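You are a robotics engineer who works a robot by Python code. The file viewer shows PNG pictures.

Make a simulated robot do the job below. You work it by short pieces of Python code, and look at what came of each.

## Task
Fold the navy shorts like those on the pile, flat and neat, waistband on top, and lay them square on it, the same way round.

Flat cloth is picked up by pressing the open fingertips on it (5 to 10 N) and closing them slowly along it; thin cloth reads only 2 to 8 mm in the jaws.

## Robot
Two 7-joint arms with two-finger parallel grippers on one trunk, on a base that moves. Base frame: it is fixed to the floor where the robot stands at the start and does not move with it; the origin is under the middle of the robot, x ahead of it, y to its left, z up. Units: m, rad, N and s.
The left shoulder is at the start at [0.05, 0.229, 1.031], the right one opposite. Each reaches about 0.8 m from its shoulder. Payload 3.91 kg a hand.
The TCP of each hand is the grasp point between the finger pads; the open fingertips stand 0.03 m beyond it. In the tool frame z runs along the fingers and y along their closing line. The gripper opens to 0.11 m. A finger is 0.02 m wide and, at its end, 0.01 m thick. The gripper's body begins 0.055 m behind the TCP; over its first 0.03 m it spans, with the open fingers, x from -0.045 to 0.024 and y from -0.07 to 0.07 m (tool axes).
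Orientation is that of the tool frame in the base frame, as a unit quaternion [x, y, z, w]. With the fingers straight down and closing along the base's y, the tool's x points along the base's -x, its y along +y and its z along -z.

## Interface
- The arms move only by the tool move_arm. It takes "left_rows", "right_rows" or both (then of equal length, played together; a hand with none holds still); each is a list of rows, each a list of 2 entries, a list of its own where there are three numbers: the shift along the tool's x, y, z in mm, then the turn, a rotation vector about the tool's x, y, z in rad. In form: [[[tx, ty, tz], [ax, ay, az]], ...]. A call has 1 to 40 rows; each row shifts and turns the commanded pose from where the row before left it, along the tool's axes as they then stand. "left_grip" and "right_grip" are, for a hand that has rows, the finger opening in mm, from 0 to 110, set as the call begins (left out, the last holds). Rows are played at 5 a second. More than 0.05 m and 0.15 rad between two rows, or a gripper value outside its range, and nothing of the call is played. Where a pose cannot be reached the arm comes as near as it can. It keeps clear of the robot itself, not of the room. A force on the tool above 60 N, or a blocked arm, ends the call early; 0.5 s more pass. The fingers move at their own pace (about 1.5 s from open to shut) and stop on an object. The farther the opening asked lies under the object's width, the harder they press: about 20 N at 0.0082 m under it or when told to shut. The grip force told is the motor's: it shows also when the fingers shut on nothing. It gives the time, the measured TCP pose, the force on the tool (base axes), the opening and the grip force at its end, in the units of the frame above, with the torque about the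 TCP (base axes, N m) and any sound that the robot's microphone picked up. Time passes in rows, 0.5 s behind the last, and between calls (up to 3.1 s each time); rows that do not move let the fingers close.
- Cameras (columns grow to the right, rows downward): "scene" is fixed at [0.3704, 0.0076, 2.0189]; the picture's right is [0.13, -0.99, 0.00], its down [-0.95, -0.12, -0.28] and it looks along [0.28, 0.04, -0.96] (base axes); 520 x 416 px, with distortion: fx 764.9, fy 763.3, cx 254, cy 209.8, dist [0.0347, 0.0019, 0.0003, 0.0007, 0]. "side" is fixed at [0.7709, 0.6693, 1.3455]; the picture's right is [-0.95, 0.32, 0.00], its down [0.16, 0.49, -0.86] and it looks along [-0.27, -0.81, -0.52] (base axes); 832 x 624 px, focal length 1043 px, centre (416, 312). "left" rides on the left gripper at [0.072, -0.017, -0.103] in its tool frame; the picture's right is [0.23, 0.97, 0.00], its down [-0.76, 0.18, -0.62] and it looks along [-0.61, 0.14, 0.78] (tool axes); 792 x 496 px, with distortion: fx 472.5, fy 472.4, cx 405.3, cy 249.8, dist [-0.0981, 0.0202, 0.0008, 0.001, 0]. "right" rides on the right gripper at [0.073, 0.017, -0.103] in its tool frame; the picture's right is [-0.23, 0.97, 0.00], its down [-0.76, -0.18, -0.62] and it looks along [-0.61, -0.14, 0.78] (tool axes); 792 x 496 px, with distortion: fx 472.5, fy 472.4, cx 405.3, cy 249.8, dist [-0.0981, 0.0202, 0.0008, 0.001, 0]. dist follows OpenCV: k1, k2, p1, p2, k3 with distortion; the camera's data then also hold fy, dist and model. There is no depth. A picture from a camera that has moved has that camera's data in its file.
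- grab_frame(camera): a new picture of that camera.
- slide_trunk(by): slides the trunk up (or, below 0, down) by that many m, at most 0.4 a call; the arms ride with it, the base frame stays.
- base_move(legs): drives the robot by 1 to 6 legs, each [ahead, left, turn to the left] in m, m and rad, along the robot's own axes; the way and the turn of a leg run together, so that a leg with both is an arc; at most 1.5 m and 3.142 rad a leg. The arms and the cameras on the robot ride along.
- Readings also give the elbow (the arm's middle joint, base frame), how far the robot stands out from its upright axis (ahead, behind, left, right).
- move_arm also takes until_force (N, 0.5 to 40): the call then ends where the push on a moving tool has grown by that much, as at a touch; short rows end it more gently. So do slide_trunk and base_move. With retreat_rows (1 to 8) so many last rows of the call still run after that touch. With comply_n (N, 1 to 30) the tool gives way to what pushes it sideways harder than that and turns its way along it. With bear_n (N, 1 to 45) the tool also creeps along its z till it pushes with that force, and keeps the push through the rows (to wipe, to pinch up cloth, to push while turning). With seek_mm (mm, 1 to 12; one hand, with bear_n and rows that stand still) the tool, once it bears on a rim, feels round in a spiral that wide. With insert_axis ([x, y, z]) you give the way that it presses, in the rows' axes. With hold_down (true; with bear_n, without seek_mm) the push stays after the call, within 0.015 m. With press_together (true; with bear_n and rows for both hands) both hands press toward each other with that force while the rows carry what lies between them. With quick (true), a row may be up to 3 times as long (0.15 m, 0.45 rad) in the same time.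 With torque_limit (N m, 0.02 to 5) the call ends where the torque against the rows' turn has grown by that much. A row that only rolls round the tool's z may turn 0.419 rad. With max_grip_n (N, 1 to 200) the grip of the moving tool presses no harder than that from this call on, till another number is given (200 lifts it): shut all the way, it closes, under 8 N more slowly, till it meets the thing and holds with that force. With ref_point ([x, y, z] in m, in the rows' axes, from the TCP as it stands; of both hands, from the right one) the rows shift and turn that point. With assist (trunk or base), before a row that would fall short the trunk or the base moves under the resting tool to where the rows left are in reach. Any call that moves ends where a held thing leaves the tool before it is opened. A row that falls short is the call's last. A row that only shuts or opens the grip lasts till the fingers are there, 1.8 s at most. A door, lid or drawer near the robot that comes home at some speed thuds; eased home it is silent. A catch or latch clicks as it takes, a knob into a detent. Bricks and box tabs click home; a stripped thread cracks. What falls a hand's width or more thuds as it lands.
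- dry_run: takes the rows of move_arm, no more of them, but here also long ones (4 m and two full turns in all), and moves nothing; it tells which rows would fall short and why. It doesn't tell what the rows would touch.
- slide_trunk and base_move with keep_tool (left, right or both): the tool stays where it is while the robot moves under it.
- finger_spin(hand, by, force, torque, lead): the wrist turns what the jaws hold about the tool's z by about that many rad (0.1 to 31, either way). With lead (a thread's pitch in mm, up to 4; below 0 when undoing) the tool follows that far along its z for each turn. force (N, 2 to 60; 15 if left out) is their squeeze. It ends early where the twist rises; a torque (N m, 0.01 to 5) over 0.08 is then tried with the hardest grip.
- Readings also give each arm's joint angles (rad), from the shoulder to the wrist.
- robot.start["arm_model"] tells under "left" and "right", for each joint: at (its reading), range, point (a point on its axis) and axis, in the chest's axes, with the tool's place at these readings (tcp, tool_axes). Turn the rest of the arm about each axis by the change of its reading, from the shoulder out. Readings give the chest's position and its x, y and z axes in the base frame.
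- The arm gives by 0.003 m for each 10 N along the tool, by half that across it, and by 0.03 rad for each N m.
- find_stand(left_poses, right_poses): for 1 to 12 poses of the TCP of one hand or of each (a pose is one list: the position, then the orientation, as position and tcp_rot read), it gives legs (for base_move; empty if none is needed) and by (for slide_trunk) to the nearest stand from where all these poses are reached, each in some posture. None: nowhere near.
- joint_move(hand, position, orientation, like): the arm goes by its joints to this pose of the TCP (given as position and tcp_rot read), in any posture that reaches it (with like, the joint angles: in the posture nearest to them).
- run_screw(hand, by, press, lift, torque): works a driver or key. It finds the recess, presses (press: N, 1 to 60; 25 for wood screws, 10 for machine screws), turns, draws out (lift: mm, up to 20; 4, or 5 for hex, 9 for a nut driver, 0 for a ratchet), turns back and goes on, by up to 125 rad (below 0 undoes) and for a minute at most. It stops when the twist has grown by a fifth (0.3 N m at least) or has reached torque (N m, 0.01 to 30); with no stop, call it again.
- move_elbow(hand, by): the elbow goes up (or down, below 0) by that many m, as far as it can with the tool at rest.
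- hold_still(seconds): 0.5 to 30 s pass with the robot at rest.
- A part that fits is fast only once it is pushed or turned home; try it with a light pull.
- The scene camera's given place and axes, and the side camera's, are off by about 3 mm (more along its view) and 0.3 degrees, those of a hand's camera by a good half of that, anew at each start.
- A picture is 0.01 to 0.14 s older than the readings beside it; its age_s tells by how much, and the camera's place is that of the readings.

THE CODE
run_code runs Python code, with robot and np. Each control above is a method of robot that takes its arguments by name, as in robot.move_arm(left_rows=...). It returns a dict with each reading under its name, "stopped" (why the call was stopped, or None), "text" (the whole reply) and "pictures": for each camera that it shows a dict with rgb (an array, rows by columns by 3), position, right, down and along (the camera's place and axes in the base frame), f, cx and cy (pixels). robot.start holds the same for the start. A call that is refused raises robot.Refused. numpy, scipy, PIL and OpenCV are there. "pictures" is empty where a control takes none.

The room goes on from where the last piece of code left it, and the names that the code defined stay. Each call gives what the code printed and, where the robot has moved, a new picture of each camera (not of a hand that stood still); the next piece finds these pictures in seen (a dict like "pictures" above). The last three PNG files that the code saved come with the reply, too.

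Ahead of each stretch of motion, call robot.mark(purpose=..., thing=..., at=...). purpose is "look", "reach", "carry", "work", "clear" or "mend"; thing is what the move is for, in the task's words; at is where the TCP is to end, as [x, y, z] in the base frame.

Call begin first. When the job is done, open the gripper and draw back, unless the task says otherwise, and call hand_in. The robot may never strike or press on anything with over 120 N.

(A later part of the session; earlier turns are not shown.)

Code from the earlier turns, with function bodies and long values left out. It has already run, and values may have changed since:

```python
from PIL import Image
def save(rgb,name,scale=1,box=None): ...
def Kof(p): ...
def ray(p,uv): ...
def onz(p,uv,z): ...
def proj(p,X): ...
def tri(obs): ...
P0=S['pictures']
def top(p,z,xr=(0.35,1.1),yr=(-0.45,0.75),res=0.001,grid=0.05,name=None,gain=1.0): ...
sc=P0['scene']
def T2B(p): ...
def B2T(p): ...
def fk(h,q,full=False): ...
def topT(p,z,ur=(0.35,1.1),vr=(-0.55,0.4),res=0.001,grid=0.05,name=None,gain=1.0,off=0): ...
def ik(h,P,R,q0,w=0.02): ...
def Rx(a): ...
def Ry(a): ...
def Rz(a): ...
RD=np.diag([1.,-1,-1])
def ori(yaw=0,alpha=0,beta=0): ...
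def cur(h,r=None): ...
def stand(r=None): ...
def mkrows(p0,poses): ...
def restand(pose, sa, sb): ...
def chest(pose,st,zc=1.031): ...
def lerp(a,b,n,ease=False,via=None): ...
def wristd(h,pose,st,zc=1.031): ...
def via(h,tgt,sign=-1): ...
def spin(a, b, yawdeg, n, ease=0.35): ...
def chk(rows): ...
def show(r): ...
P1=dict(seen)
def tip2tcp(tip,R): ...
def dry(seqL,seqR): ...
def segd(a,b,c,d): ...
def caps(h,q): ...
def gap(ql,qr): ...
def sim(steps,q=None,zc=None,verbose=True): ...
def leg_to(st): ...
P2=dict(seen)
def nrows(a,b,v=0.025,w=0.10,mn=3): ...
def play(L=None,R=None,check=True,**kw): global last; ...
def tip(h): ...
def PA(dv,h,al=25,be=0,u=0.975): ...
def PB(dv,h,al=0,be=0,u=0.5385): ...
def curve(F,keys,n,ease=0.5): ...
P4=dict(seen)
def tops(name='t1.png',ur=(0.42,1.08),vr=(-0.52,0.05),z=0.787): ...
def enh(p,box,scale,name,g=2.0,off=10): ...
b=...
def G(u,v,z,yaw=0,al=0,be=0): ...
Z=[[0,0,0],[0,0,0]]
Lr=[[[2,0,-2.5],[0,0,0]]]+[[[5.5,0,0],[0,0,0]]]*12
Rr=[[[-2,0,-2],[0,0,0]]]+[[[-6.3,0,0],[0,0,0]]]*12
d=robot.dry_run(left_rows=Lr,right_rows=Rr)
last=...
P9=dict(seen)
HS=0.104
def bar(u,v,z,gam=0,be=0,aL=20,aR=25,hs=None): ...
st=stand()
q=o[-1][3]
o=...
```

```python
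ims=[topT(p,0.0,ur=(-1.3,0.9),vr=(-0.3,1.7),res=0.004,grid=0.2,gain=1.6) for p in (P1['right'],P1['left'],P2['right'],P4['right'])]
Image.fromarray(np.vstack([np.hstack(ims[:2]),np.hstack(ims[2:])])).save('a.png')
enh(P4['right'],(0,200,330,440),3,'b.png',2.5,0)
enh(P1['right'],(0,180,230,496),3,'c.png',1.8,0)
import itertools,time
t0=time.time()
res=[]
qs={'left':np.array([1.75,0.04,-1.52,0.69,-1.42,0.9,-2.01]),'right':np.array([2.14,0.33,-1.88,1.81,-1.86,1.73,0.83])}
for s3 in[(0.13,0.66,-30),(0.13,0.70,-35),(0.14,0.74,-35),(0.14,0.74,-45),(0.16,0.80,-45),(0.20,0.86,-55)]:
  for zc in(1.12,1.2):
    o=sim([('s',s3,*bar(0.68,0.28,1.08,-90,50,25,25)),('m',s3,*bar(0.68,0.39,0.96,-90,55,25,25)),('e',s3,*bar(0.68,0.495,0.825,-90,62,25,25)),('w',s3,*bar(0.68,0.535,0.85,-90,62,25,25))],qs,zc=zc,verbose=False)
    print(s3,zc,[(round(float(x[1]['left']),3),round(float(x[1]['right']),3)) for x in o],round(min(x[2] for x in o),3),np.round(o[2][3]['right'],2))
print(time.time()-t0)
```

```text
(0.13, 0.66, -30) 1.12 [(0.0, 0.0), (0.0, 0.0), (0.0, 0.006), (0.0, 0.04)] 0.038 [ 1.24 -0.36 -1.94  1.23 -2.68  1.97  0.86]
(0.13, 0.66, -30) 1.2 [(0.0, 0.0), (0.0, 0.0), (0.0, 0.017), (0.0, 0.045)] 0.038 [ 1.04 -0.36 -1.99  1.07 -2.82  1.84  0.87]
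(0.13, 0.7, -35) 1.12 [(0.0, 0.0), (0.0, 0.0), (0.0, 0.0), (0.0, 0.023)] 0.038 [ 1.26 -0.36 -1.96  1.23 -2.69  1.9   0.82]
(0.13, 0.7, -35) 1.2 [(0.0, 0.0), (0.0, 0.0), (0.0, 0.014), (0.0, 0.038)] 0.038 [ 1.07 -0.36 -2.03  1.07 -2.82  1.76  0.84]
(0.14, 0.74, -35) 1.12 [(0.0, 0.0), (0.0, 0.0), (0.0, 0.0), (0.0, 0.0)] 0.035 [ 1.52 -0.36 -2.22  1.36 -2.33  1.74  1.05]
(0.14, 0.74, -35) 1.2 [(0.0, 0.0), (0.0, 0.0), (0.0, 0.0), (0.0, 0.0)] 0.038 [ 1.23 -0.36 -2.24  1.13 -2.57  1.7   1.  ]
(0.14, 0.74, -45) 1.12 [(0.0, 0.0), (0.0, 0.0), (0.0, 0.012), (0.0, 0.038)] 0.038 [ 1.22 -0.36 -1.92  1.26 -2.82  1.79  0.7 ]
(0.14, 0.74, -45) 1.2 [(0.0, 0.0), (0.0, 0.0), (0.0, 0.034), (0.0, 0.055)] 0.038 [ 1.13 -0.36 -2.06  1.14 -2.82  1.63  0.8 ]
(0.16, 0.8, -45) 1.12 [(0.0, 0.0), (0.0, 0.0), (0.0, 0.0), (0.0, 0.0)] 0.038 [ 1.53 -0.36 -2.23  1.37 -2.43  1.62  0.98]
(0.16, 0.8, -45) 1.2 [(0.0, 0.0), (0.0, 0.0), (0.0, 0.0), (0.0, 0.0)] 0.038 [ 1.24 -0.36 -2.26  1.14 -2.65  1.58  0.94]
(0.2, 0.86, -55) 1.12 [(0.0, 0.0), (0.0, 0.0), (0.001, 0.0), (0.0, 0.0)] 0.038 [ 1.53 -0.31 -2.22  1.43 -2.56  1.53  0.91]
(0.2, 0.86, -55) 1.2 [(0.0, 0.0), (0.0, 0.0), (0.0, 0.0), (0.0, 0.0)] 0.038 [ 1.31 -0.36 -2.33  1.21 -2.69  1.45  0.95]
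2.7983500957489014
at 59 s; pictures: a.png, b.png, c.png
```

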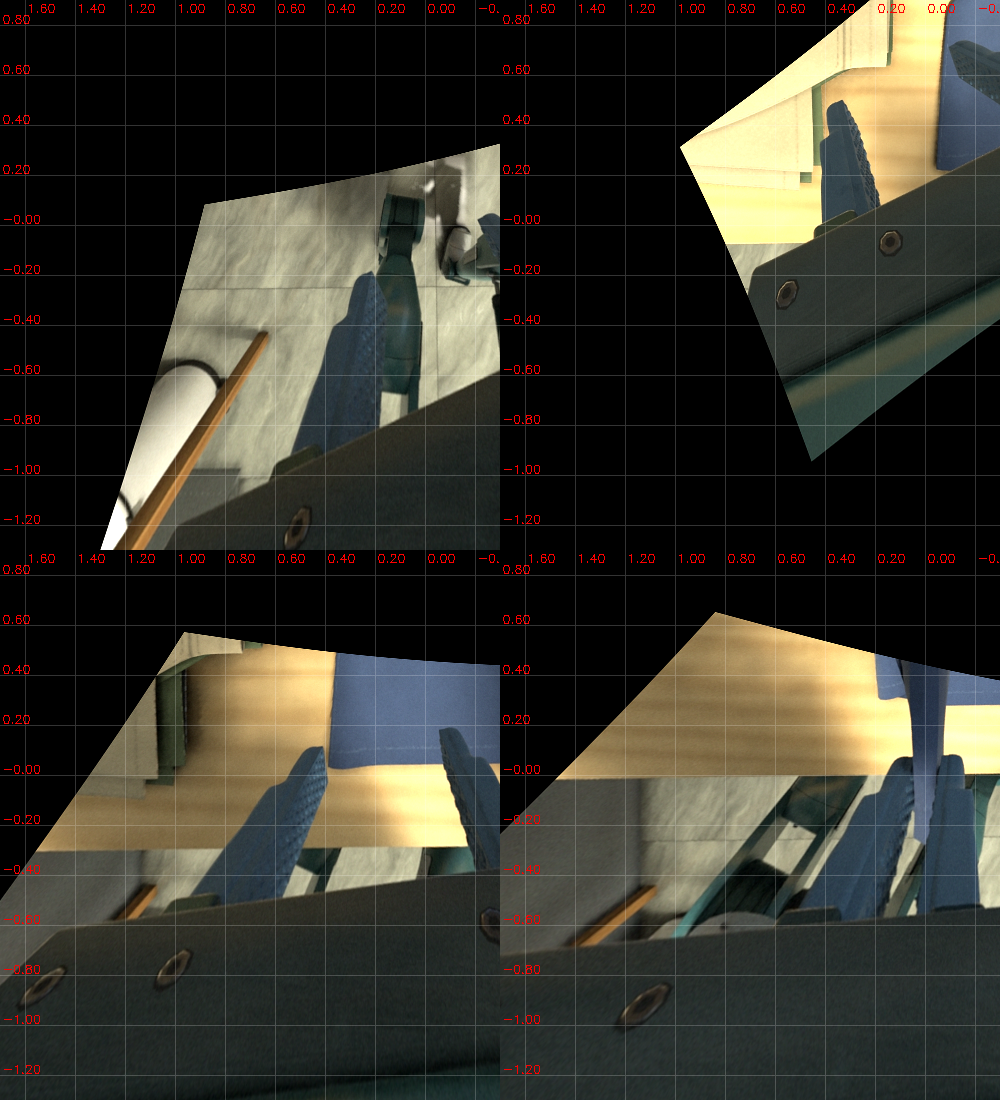

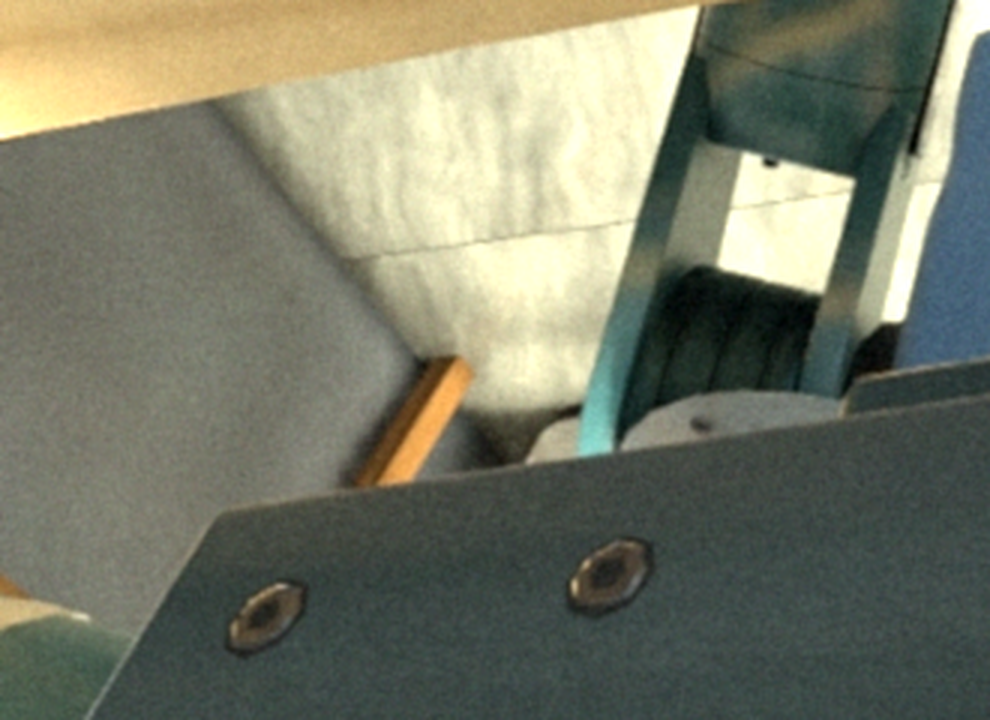

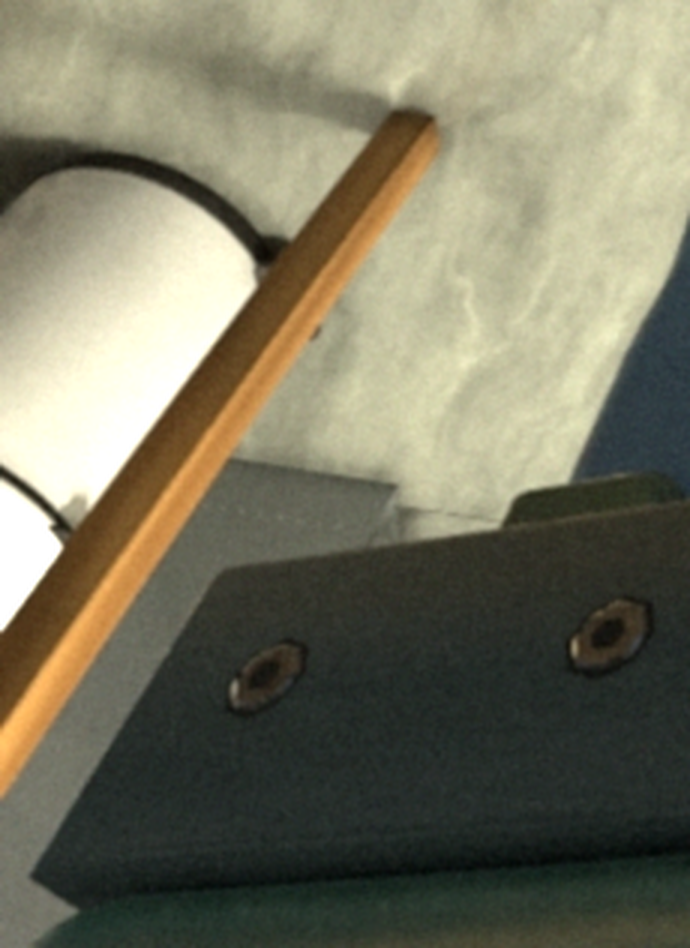

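```python
print('right: hem corner',B2T(onz(P9['right'],(110,233),0.781)),'notch low',B2T(onz(P9['right'],(655,84),0.781)),'top notch',B2T(onz(P9['right'],(690,33),0.79)))
print('left: seam end',B2T(onz(P9['left'],(35,157),0.781)),'notch low',B2T(onz(P9['left'],(748,270),0.781)))
topT(P9['right'],0.784,ur=(0.48,0.8),vr=(-0.5,-0.33),res=0.0004,name='a.png',gain=2.2,grid=0.02)
topT(P9['left'],0.784,ur=(0.66,0.98),vr=(-0.46,-0.29),res=0.0004,name='b.png',gain=2.2,grid=0.02)
topT(P9['scene'],0.784,ur=(0.48,1.02),vr=(-0.48,-0.1),res=0.0005,name='c.png',gain=2.5,off=25,grid=0.02)
print('wall',B2T(onz(P4['right'],(70,234),0)),B2T(onz(P4['right'],(138,319),0)),B2T(onz(P2['right'],(115,310),0)))
```

```text
right: hem corner [ 0.5263 -0.456   0.781 ] notch low [ 0.7184 -0.4195  0.781 ] top notch [ 0.7208 -0.4025  0.79  ]
left: seam end [ 0.9685 -0.3345  0.781 ] notch low [ 0.7212 -0.4267  0.781 ]
wall [-0.018   1.1441  0.    ] [-0.4375  1.1447  0.    ] [-0.3229  1.136   0.    ]
at 59 s; pictures: a.png, b.png, c.png
```

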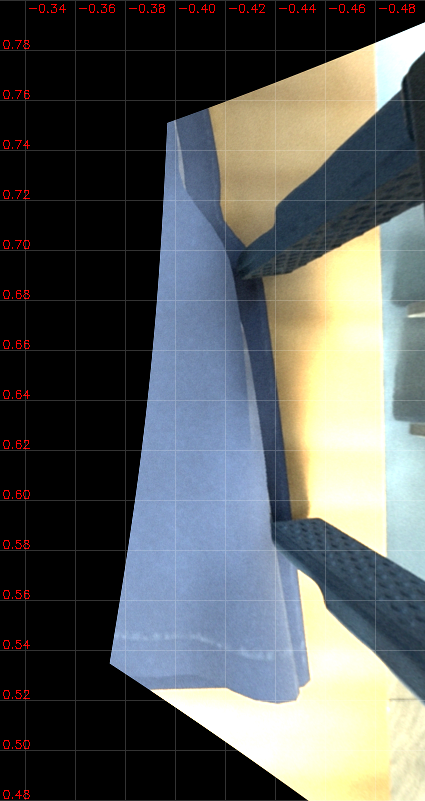

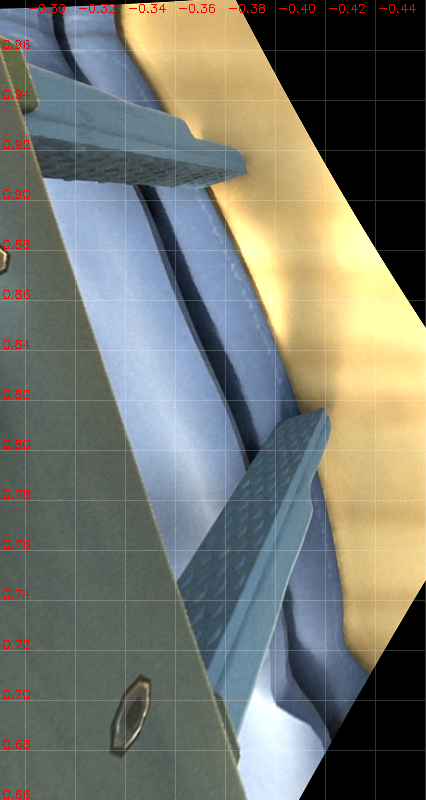

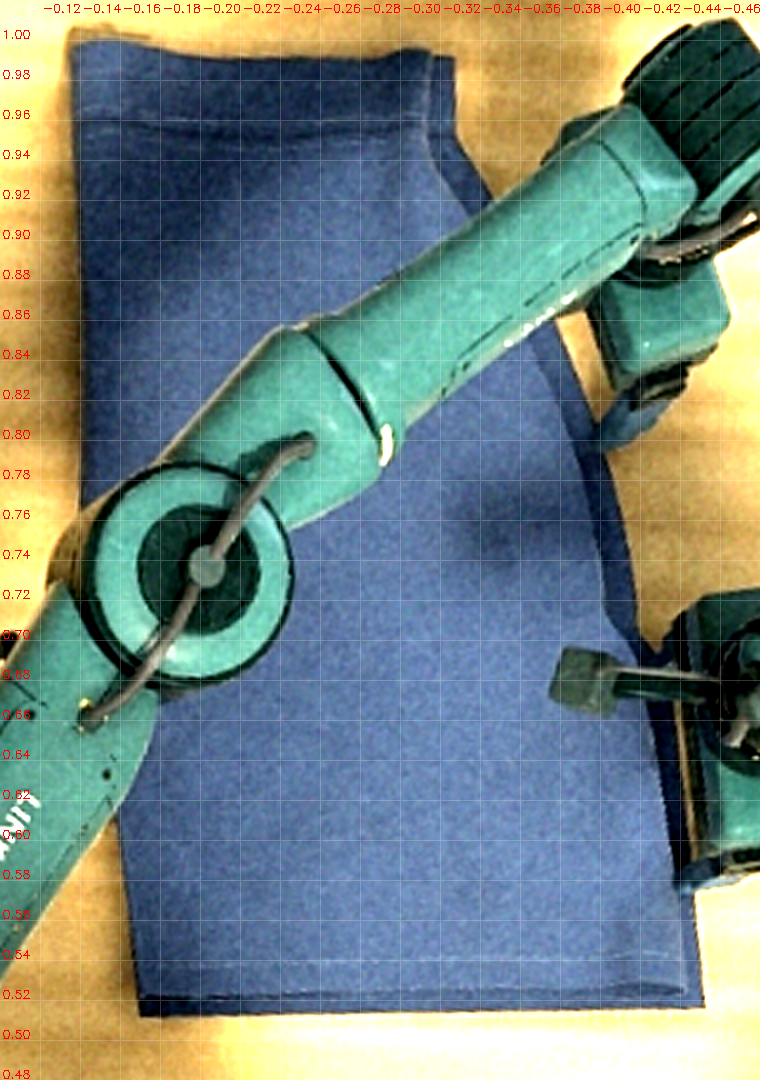

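```python
tl=tip('left');tr=tip('right');n=18
L=curve(G,[(tl[0],tl[1],tl[2],-72,0,0),(0.852,-0.378,0.832,-75,0,4),(0.805,-0.285,0.85,-82,0,13),(0.745,-0.195,0.833,-88,0,22),(0.730,-0.172,0.797,-90,0,25)],n,0.3)
R=curve(G,[(tr[0],tr[1],tr[2],97,0,0),(0.644,-0.438,0.825,96,0,4),(0.675,-0.42,0.843,93,0,13),(0.72,-0.392,0.828,91,0,22),(0.730,-0.378,0.797,90,0,25)],n,0.3)
st=stand()
o=sim([('%d'%i,st,L[i],R[i]) for i in range(1,n,2)],verbose=False)
print([round(x[2],3) for x in o],max(max(x[1].values()) for x in o),chk(mkrows(cur('left'),L)),chk(mkrows(cur('right'),R)))
robot.mark(purpose='reach',thing='navy shorts, both ends of the cross-fold line',at=T2B(L[-1][0]).tolist())
if min(x[2] for x in o)>0.012: play(L,R,left_grip=72,right_grip=72);p=tops()
```

```text
[np.float64(0.042), np.float64(0.039), np.float64(0.035), np.float64(0.041), np.float64(0.031), np.float64(0.028), np.float64(0.032), np.float64(0.038), np.float64(0.037)] 3.282645086123545e-05 (np.float64(31.67485441525963), np.float64(0.056481341820899075)) (np.float64(15.801323228963936), np.float64(0.047047094354960815))
stopped None t 63.3 stand [  0.2369  -0.1574 -32.9087] chest z 1.0312 out [0.64, 0.3, 0.48, 0.3]
left [ 0.7299 -0.1844  0.8252] z [ 0.0029  0.429  -0.9033] x [-0.0013 -0.9033 -0.429 ] F [0.0, -0.2, -0.5] w 0.0717 g 0.2 q [1.819, 0.677, -2.012, 1.738, -1.424, 1.705, -0.002] elb [0.709  0.0209 1.0852]
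right [ 0.7306 -0.3903  0.8246] z [ 0.0014  0.4161 -0.9093] x [0.002  0.9093 0.4161] F [-0.1, -0.1, 0.2] w 0.0723 g 0.0 q [1.543, -0.063, -1.665, 0.731, -1.096, 1.405, -1.405] elb [ 0.4341 -0.5147  1.0209]
at 63 s; pictures: scene, right, left, side, t1.png
```

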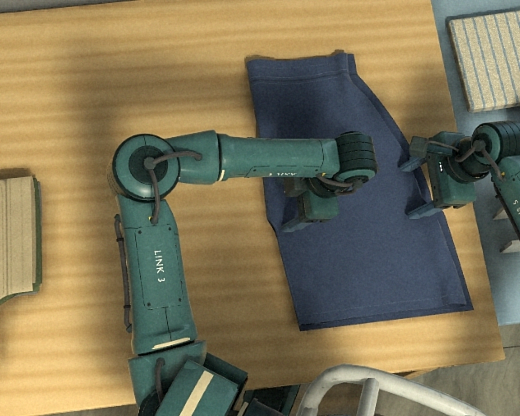

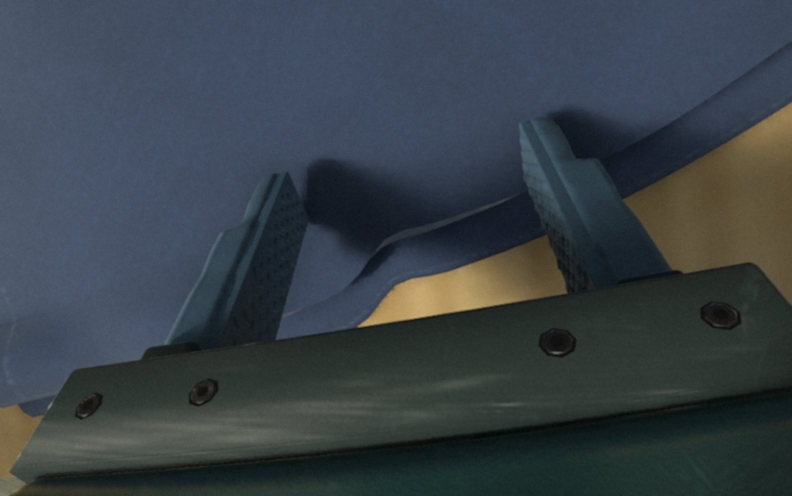

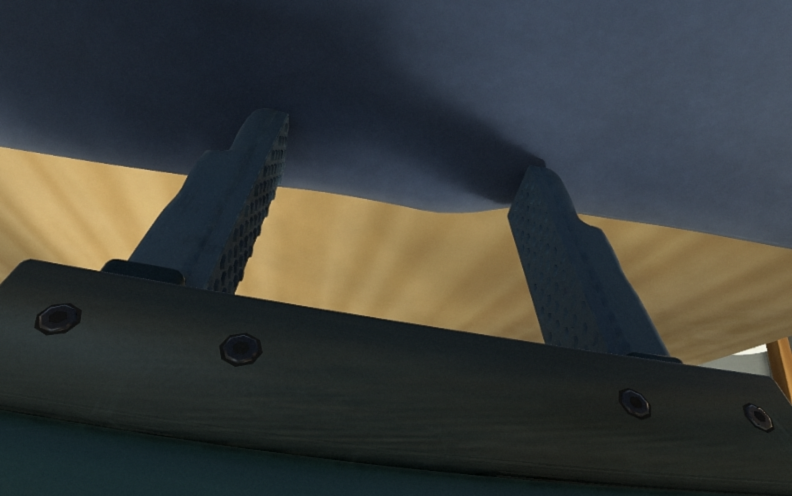

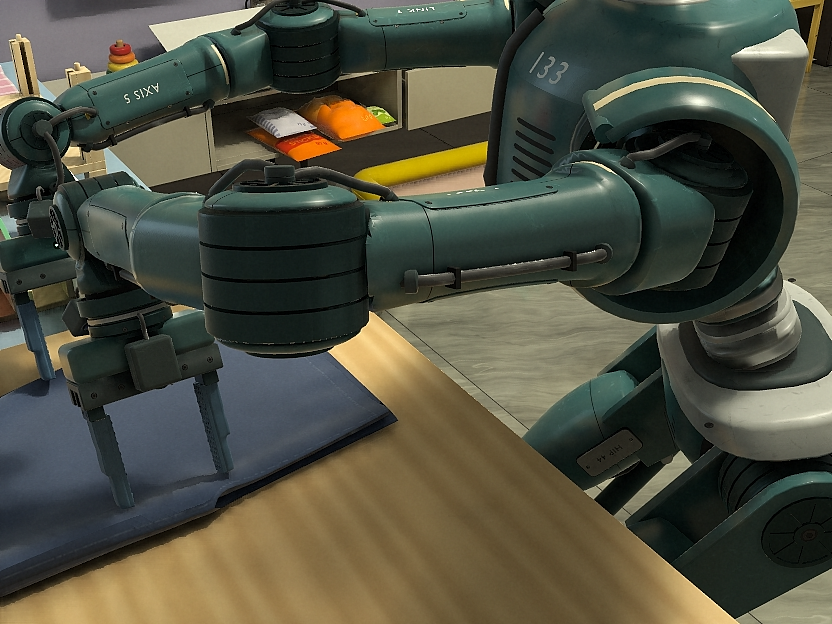

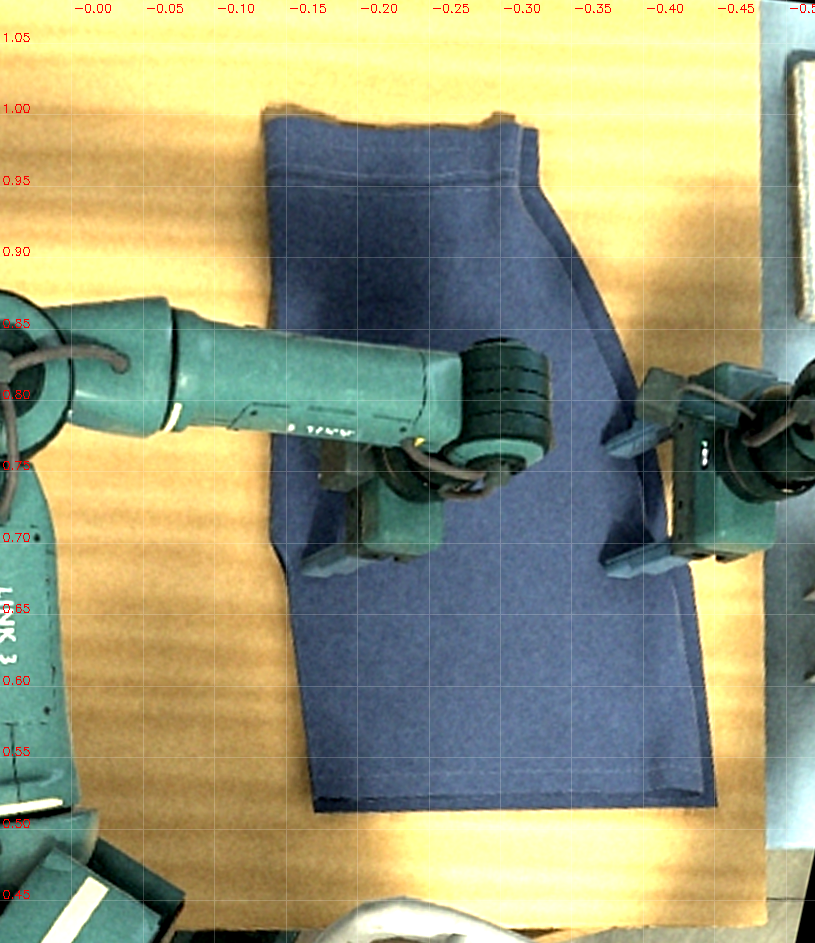

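```python
rows=[[[0,0,4],[0,0,0]],[[0,0,3],[0,0,0]]]+[Z]*7
robot.mark(purpose='work',thing='navy shorts, pinch up the cross fold',at=T2B(bar(0.73,-0.271,0.788,0,0,25,25)[0][0]).tolist())
last=robot.move_arm(left_rows=rows,right_rows=rows,bear_n=10);show(last);print(tip('left'),tip('right'))
Pa=last['pictures']
last=robot.move_arm(left_rows=[Z]*5,right_rows=[Z]*5,left_grip=52,right_grip=52,bear_n=10,max_grip_n=25);show(last)
Pb=last['pictures']
a=topT(Pa['scene'],0.784,ur=(0.48,1.02),vr=(-0.48,-0.1),res=0.0006,gain=2.5,off=25,grid=0.02)
b=topT(Pb['scene'],0.784,ur=(0.48,1.02),vr=(-0.48,-0.1),res=0.0006,gain=2.5,off=25,grid=0.02)
Image.fromarray(np.hstack([a,b])).save('a.png')
```

```text
stopped None t 65.3 stand [  0.2369  -0.1574 -32.9087] chest z 1.0312 out [0.63, 0.3, 0.49, 0.3]
left [ 0.7301 -0.1786  0.8119] z [ 0.0042  0.4249 -0.9052] x [-0.0026 -0.9052 -0.4249] F [1.3, -2.7, 9.9] w 0.0717 g 0.1 q [1.794, 0.693, -2.023, 1.747, -1.452, 1.679, -0.003] elb [0.7099 0.0257 1.0779]
right [ 0.73   -0.3848  0.8144] z [ 0.0014  0.4161 -0.9093] x [0.002  0.9093 0.4161] F [0.8, -2.3, 10.0] w 0.0722 g 0.0 q [1.524, -0.073, -1.67, 0.728, -1.105, 1.388, -1.403] elb [ 0.435  -0.5116  1.015 ]
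[ 0.7302 -0.1658  0.7847] [ 0.73   -0.3724  0.7871]
stopped None t 67.2 stand [  0.2369  -0.1574 -32.9087] chest z 1.0312 out [0.63, 0.3, 0.49, 0.3]
left [ 0.73   -0.1771  0.8119] z [ 0.005  0.421 -0.907] x [-0.0025 -0.907  -0.4211] F [0.1, -2.2, 9.1] w 0.0525 g 2.2 q [1.794, 0.7, -2.023, 1.752, -1.454, 1.677, -0.007] elb [0.7103 0.0279 1.078 ]
right [ 0.7293 -0.3835  0.8143] z [ 0.0011  0.4227 -0.9063] x [0.0033 0.9062 0.4227] F [-1.5, -0.2, 11.4] w 0.0518 g 1.8 q [1.522, -0.072, -1.667, 0.73, -1.101, 1.386, -1.403] elb [ 0.435  -0.5116  1.0141]
Traceback (most recent call last):
  File "code43", line 8, in <module>
    a=topT(Pa['scene'],0.784,ur=(0.48,1.02),vr=(-0.48,-0.1),res=0.0006,gain=2.5,off=25,grid=0.02)
           ~~^^^^^^^^^
KeyError: 'scene'
at 67 s; pictures: scene, right, left, side
```

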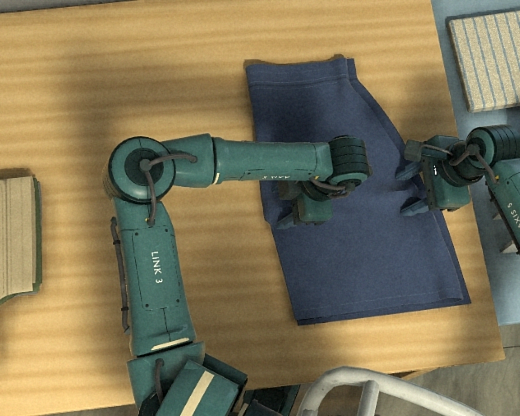

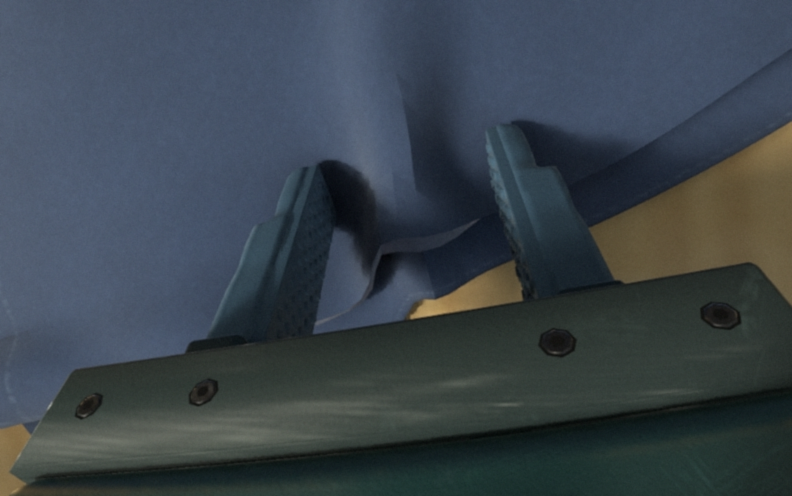

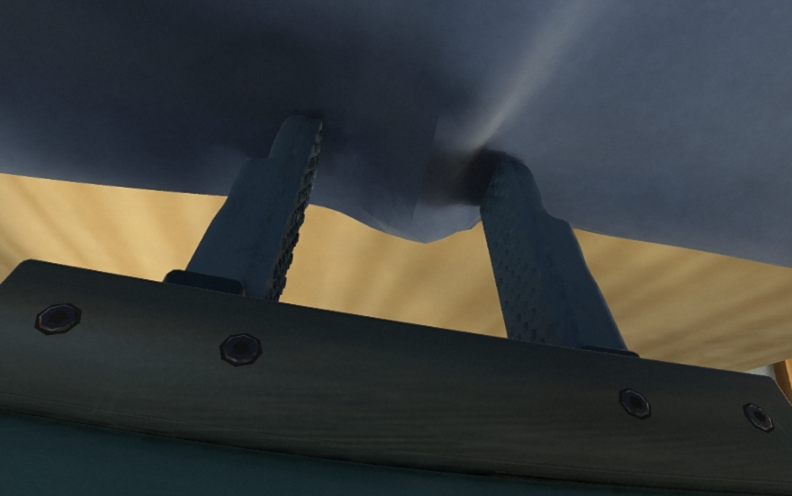

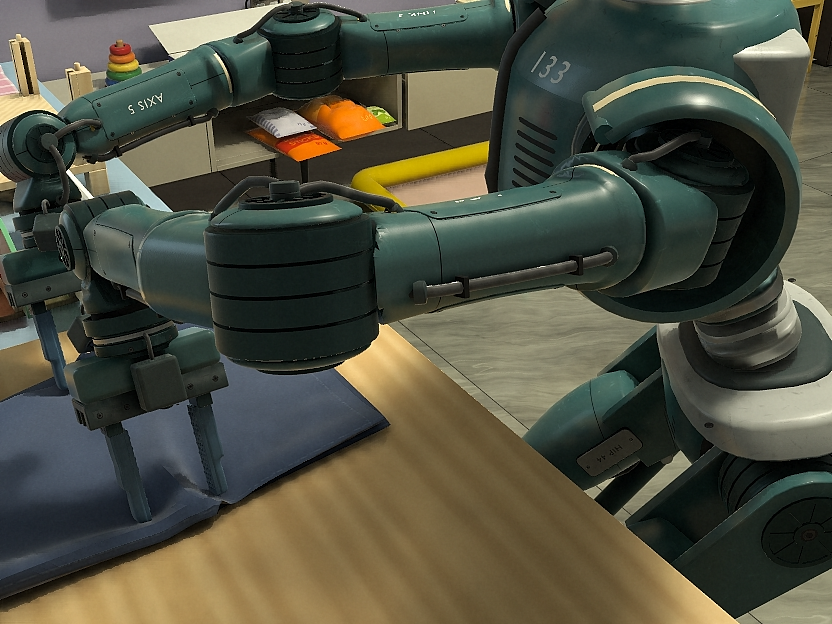

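```python
a=topT(P9['scene'],0.784,ur=(0.48,1.02),vr=(-0.48,-0.1),res=0.0006,gain=2.5,off=25,grid=0.02)
b=topT(seen['scene'],0.784,ur=(0.48,1.02),vr=(-0.48,-0.1),res=0.0006,gain=2.5,off=25,grid=0.02)
Image.fromarray(np.hstack([a,b])).save('a.png')
enh(seen['right'],(280,120,600,340),3,'b.png',2.5)
```

```text
at 67 s; pictures: a.png, b.png
```

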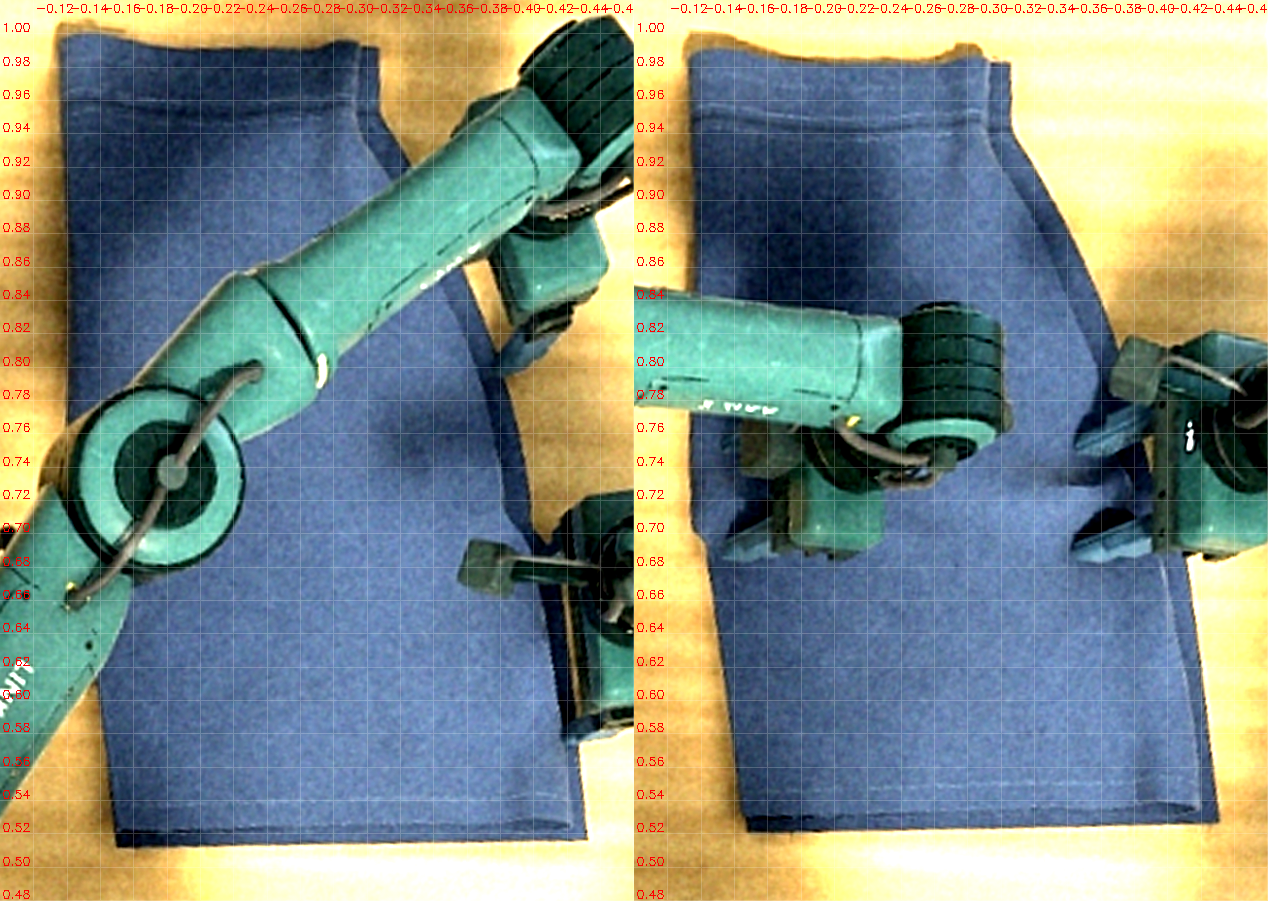

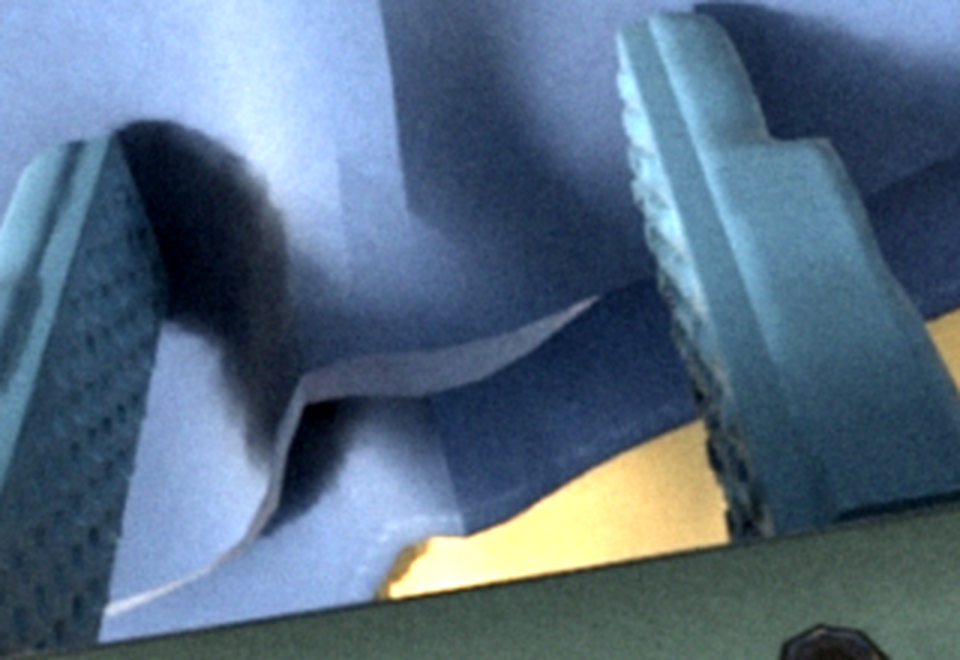

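```python
last=robot.move_arm(left_rows=[Z]*9,right_rows=[Z]*9,left_grip=0,right_grip=0,bear_n=10,max_grip_n=25);show(last);print(tip('left'),tip('right'))
p=tops()
```

```text
stopped None t 70.5 stand [  0.2369  -0.1574 -32.9087] chest z 1.0312 out [0.63, 0.3, 0.49, 0.3]
left [ 0.7303 -0.1779  0.8127] z [ 0.0084  0.4257 -0.9048] x [-0.0017 -0.9049 -0.4257] F [0.6, -1.1, 9.1] w 0.0093 g 19.1 q [1.792, 0.695, -2.021, 1.749, -1.457, 1.684, -0.003] elb [0.7099 0.0258 1.0779]
right [ 0.7304 -0.3819  0.8147] z [ 0.0047  0.4262 -0.9046] x [-0.002   0.9046  0.4262] F [-0.5, 2.1, 12.4] w 0.0088 g 19.9 q [1.52, -0.075, -1.665, 0.726, -1.101, 1.384, -1.408] elb [ 0.435  -0.5106  1.014 ]
[ 0.7306 -0.1652  0.7856] [ 0.7305 -0.3691  0.7876]
at 71 s; pictures: scene, right, left, side, t1.png
```

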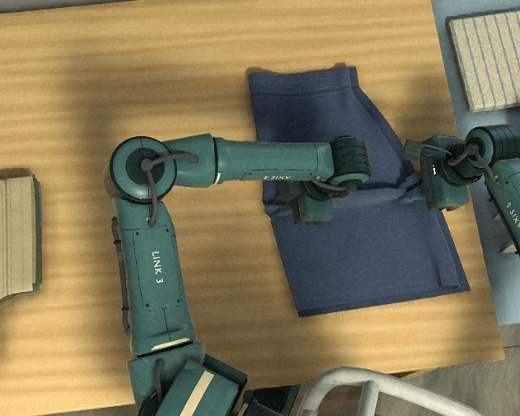

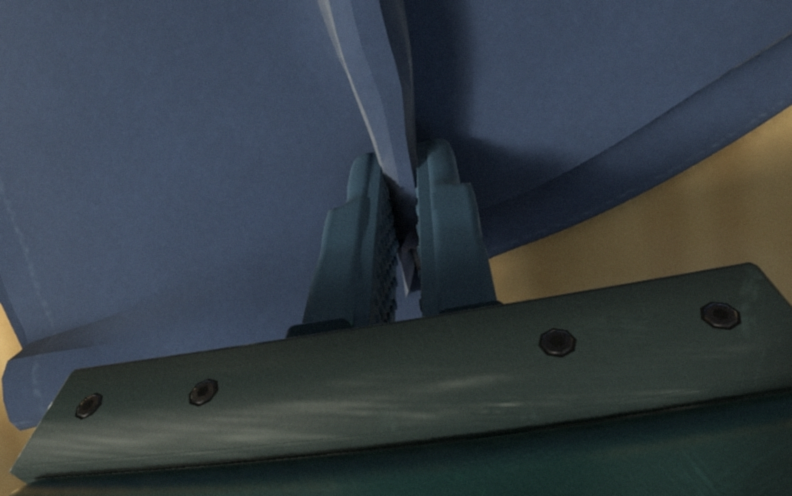

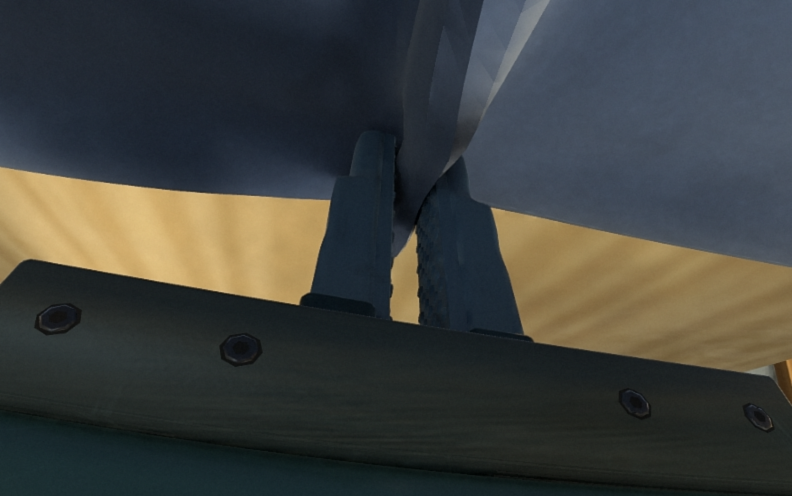

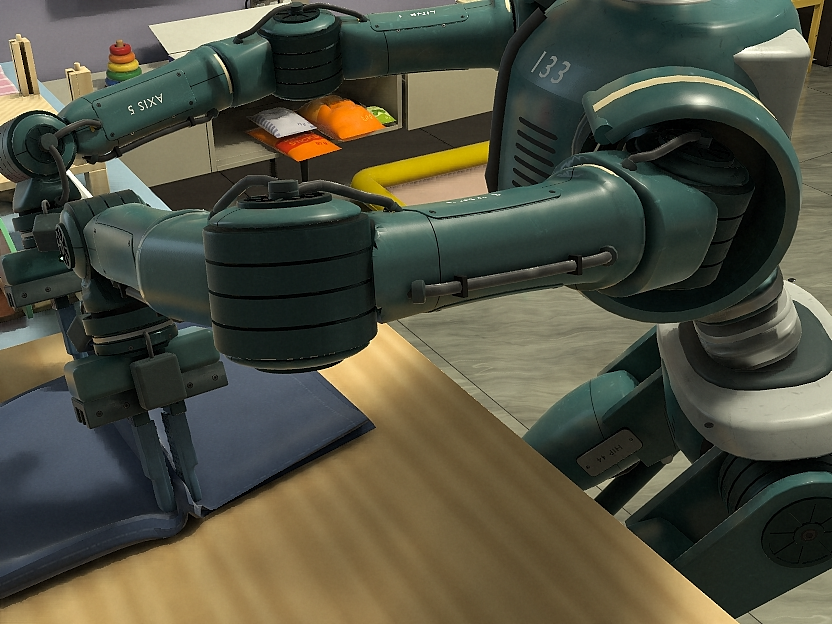

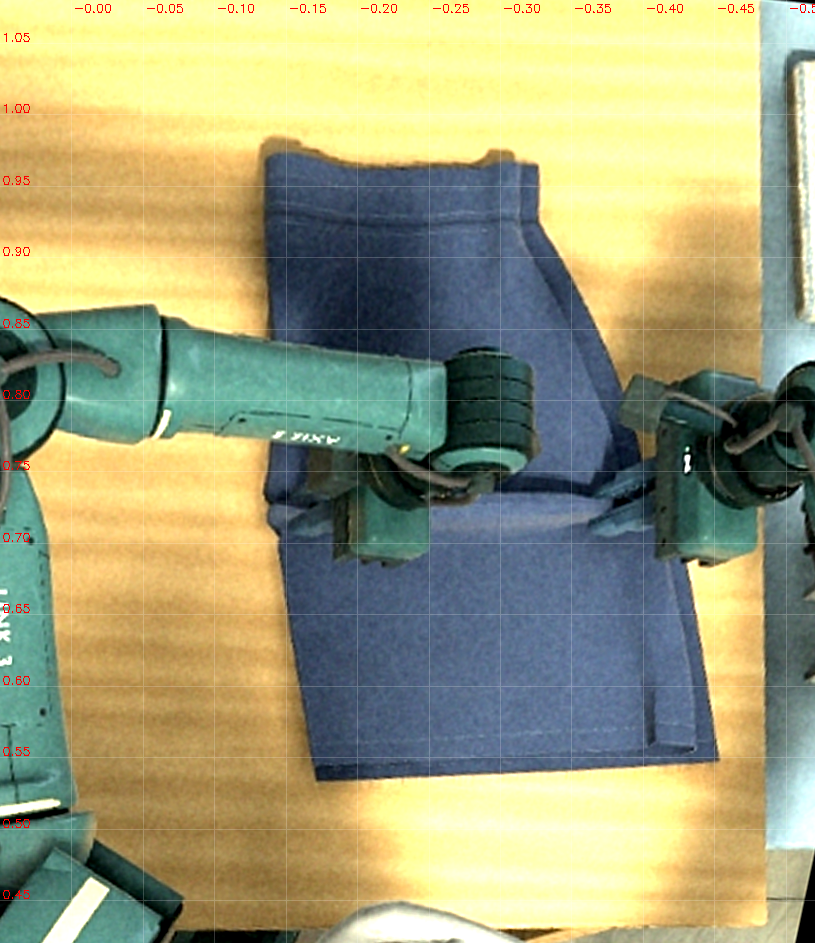

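```python
cL,cR=cur('left'),cur('right')
C0=(tip('left')+tip('right'))/2
relL=(cL[0]-C0,cL[1]);relR=(cR[0]-C0,cR[1])
def bar2(u,v,z,gam=0,be=0):
    M=Rz(gam)@Ry(-be);C=np.array([u,v,z])
    return (C+M@relL[0],M@relL[1]),(C+M@relR[0],M@relR[1])
def bcurve(keys,n,ease=0.5):
    c=curve(bar2,keys,n,ease);return [x[0] for x in c],[x[1] for x in c]
print(C0)
L,R=bcurve([(C0[0],C0[1],C0[2],0,0),(C0[0]-0.008,C0[1],0.835,0,0),(C0[0]-0.022,C0[1],0.885,0,0)],10)
robot.mark(purpose='carry',thing='navy shorts, lift by the cross fold and take to the pile',at=T2B([0.78,0.5,0.85]).tolist())
play(L,R);p=tops()
```

```text
[ 0.7306 -0.2671  0.7866]
stopped None t 73.0 stand [  0.2369  -0.1574 -32.9087] chest z 1.0296 out [0.62, 0.3, 0.49, 0.3]
left [ 0.7097 -0.1763  0.9062] z [ 0.0014  0.4252 -0.9051] x [-0.0033 -0.9051 -0.4252] F [0.7, -1.3, -1.7] w 0.0075 g 15.4 q [2.028, 0.707, -2.004, 1.824, -1.258, 1.812, 0.014] elb [0.6956 0.0385 1.1309]
right [ 0.7086 -0.3817  0.9063] z [-0.001   0.4188 -0.9081] x [0.0025 0.9081 0.4188] F [-0.4, 1.3, -1.0] w 0.0078 g 18.9 q [1.682, 0.03, -1.6, 0.932, -1.054, 1.48, -1.253] elb [ 0.419  -0.5386  1.0631]
at 73 s; pictures: scene, right, left, side, t1.png
```

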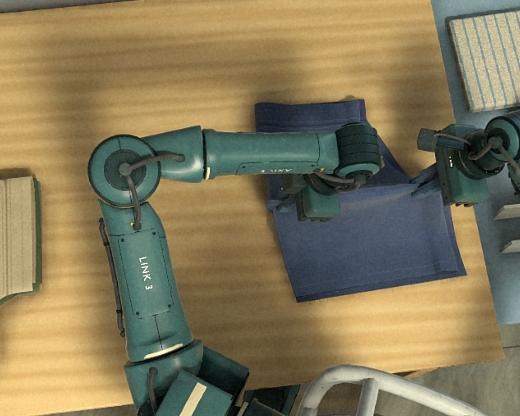

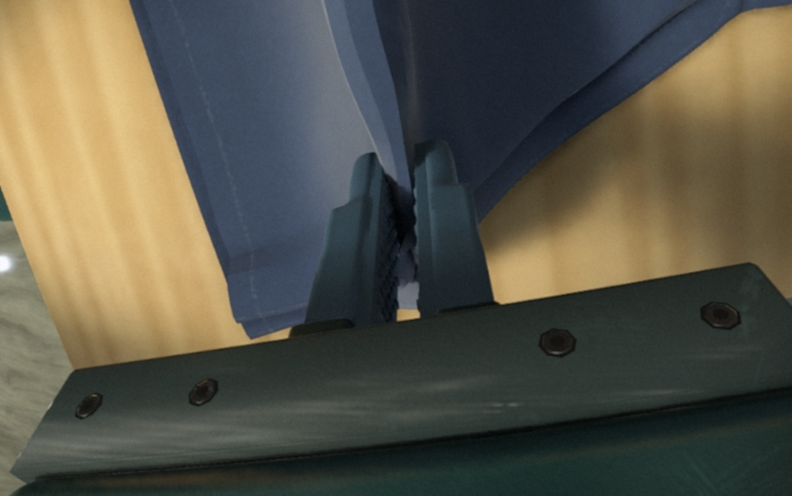

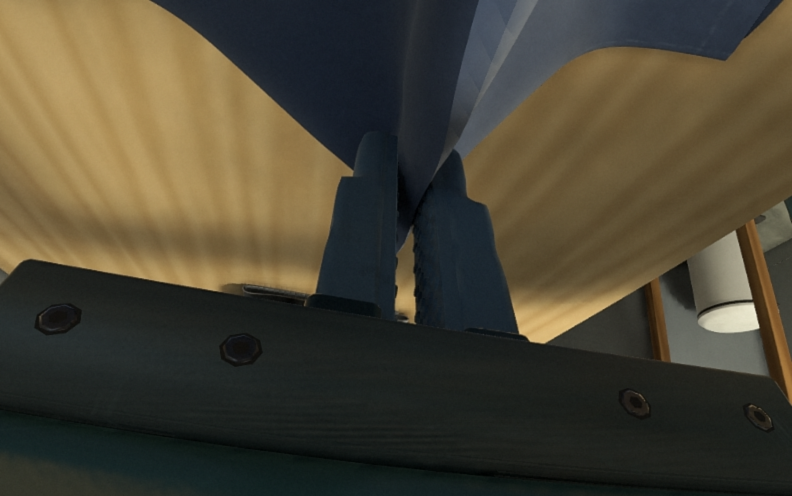

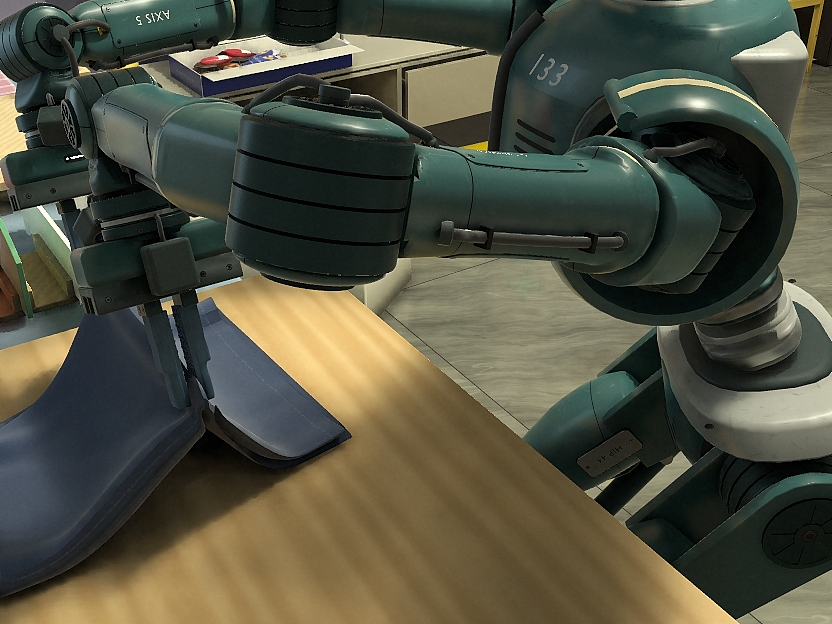

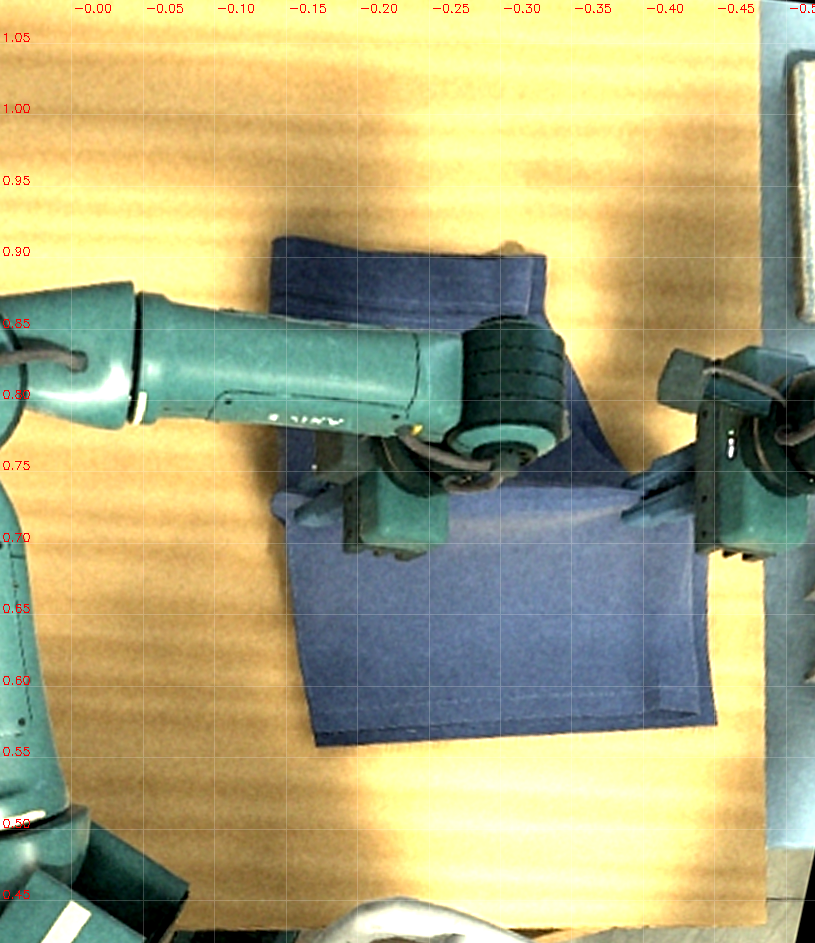

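```python
last=robot.slide_trunk(by=0.15);show(last);print(tip('left'),tip('right'));print(last['text'][-250:])
```

```text
stopped the arm was blocked (the scanner: something stands in the trunk's way); the commanded pose is now the measured one t 75.9 stand [  0.2369  -0.1574 -32.9087] chest z 1.1192 out [0.62, 0.3, 0.49, 0.3]
left [ 0.7092 -0.1765  0.995 ] z [ 0.0014  0.4252 -0.9051] x [-0.0033 -0.9051 -0.4252] F [0.5, -1.2, -1.7] w 0.0075 g 15.6 q [2.021, 0.707, -1.995, 1.826, -1.262, 1.815, 0.019] elb [0.6955 0.0383 1.219 ]
right [ 0.7085 -0.3817  0.9958] z [-0.0026  0.4177 -0.9086] x [0.0029 0.9086 0.4177] F [-0.6, 1.1, -1.3] w 0.0078 g 19.3 q [1.686, 0.03, -1.611, 0.932, -1.045, 1.475, -1.255] elb [ 0.419  -0.5385  1.154 ]
[ 0.7092 -0.1638  0.9678] [ 0.7084 -0.3692  0.9685]
2681, -0.0998, 1.1192]
chest axes: [[0.9431, -0.3325, -0.0002], [0.3325, 0.9431, -0.0001], [0.0002, 0.0, 1.0]]
stops so far: 1
stopped: the arm was blocked (the scanner: something stands in the trunk's way); the commanded pose is now the measured one
at 76 s; pictures: scene, right, left, side
```

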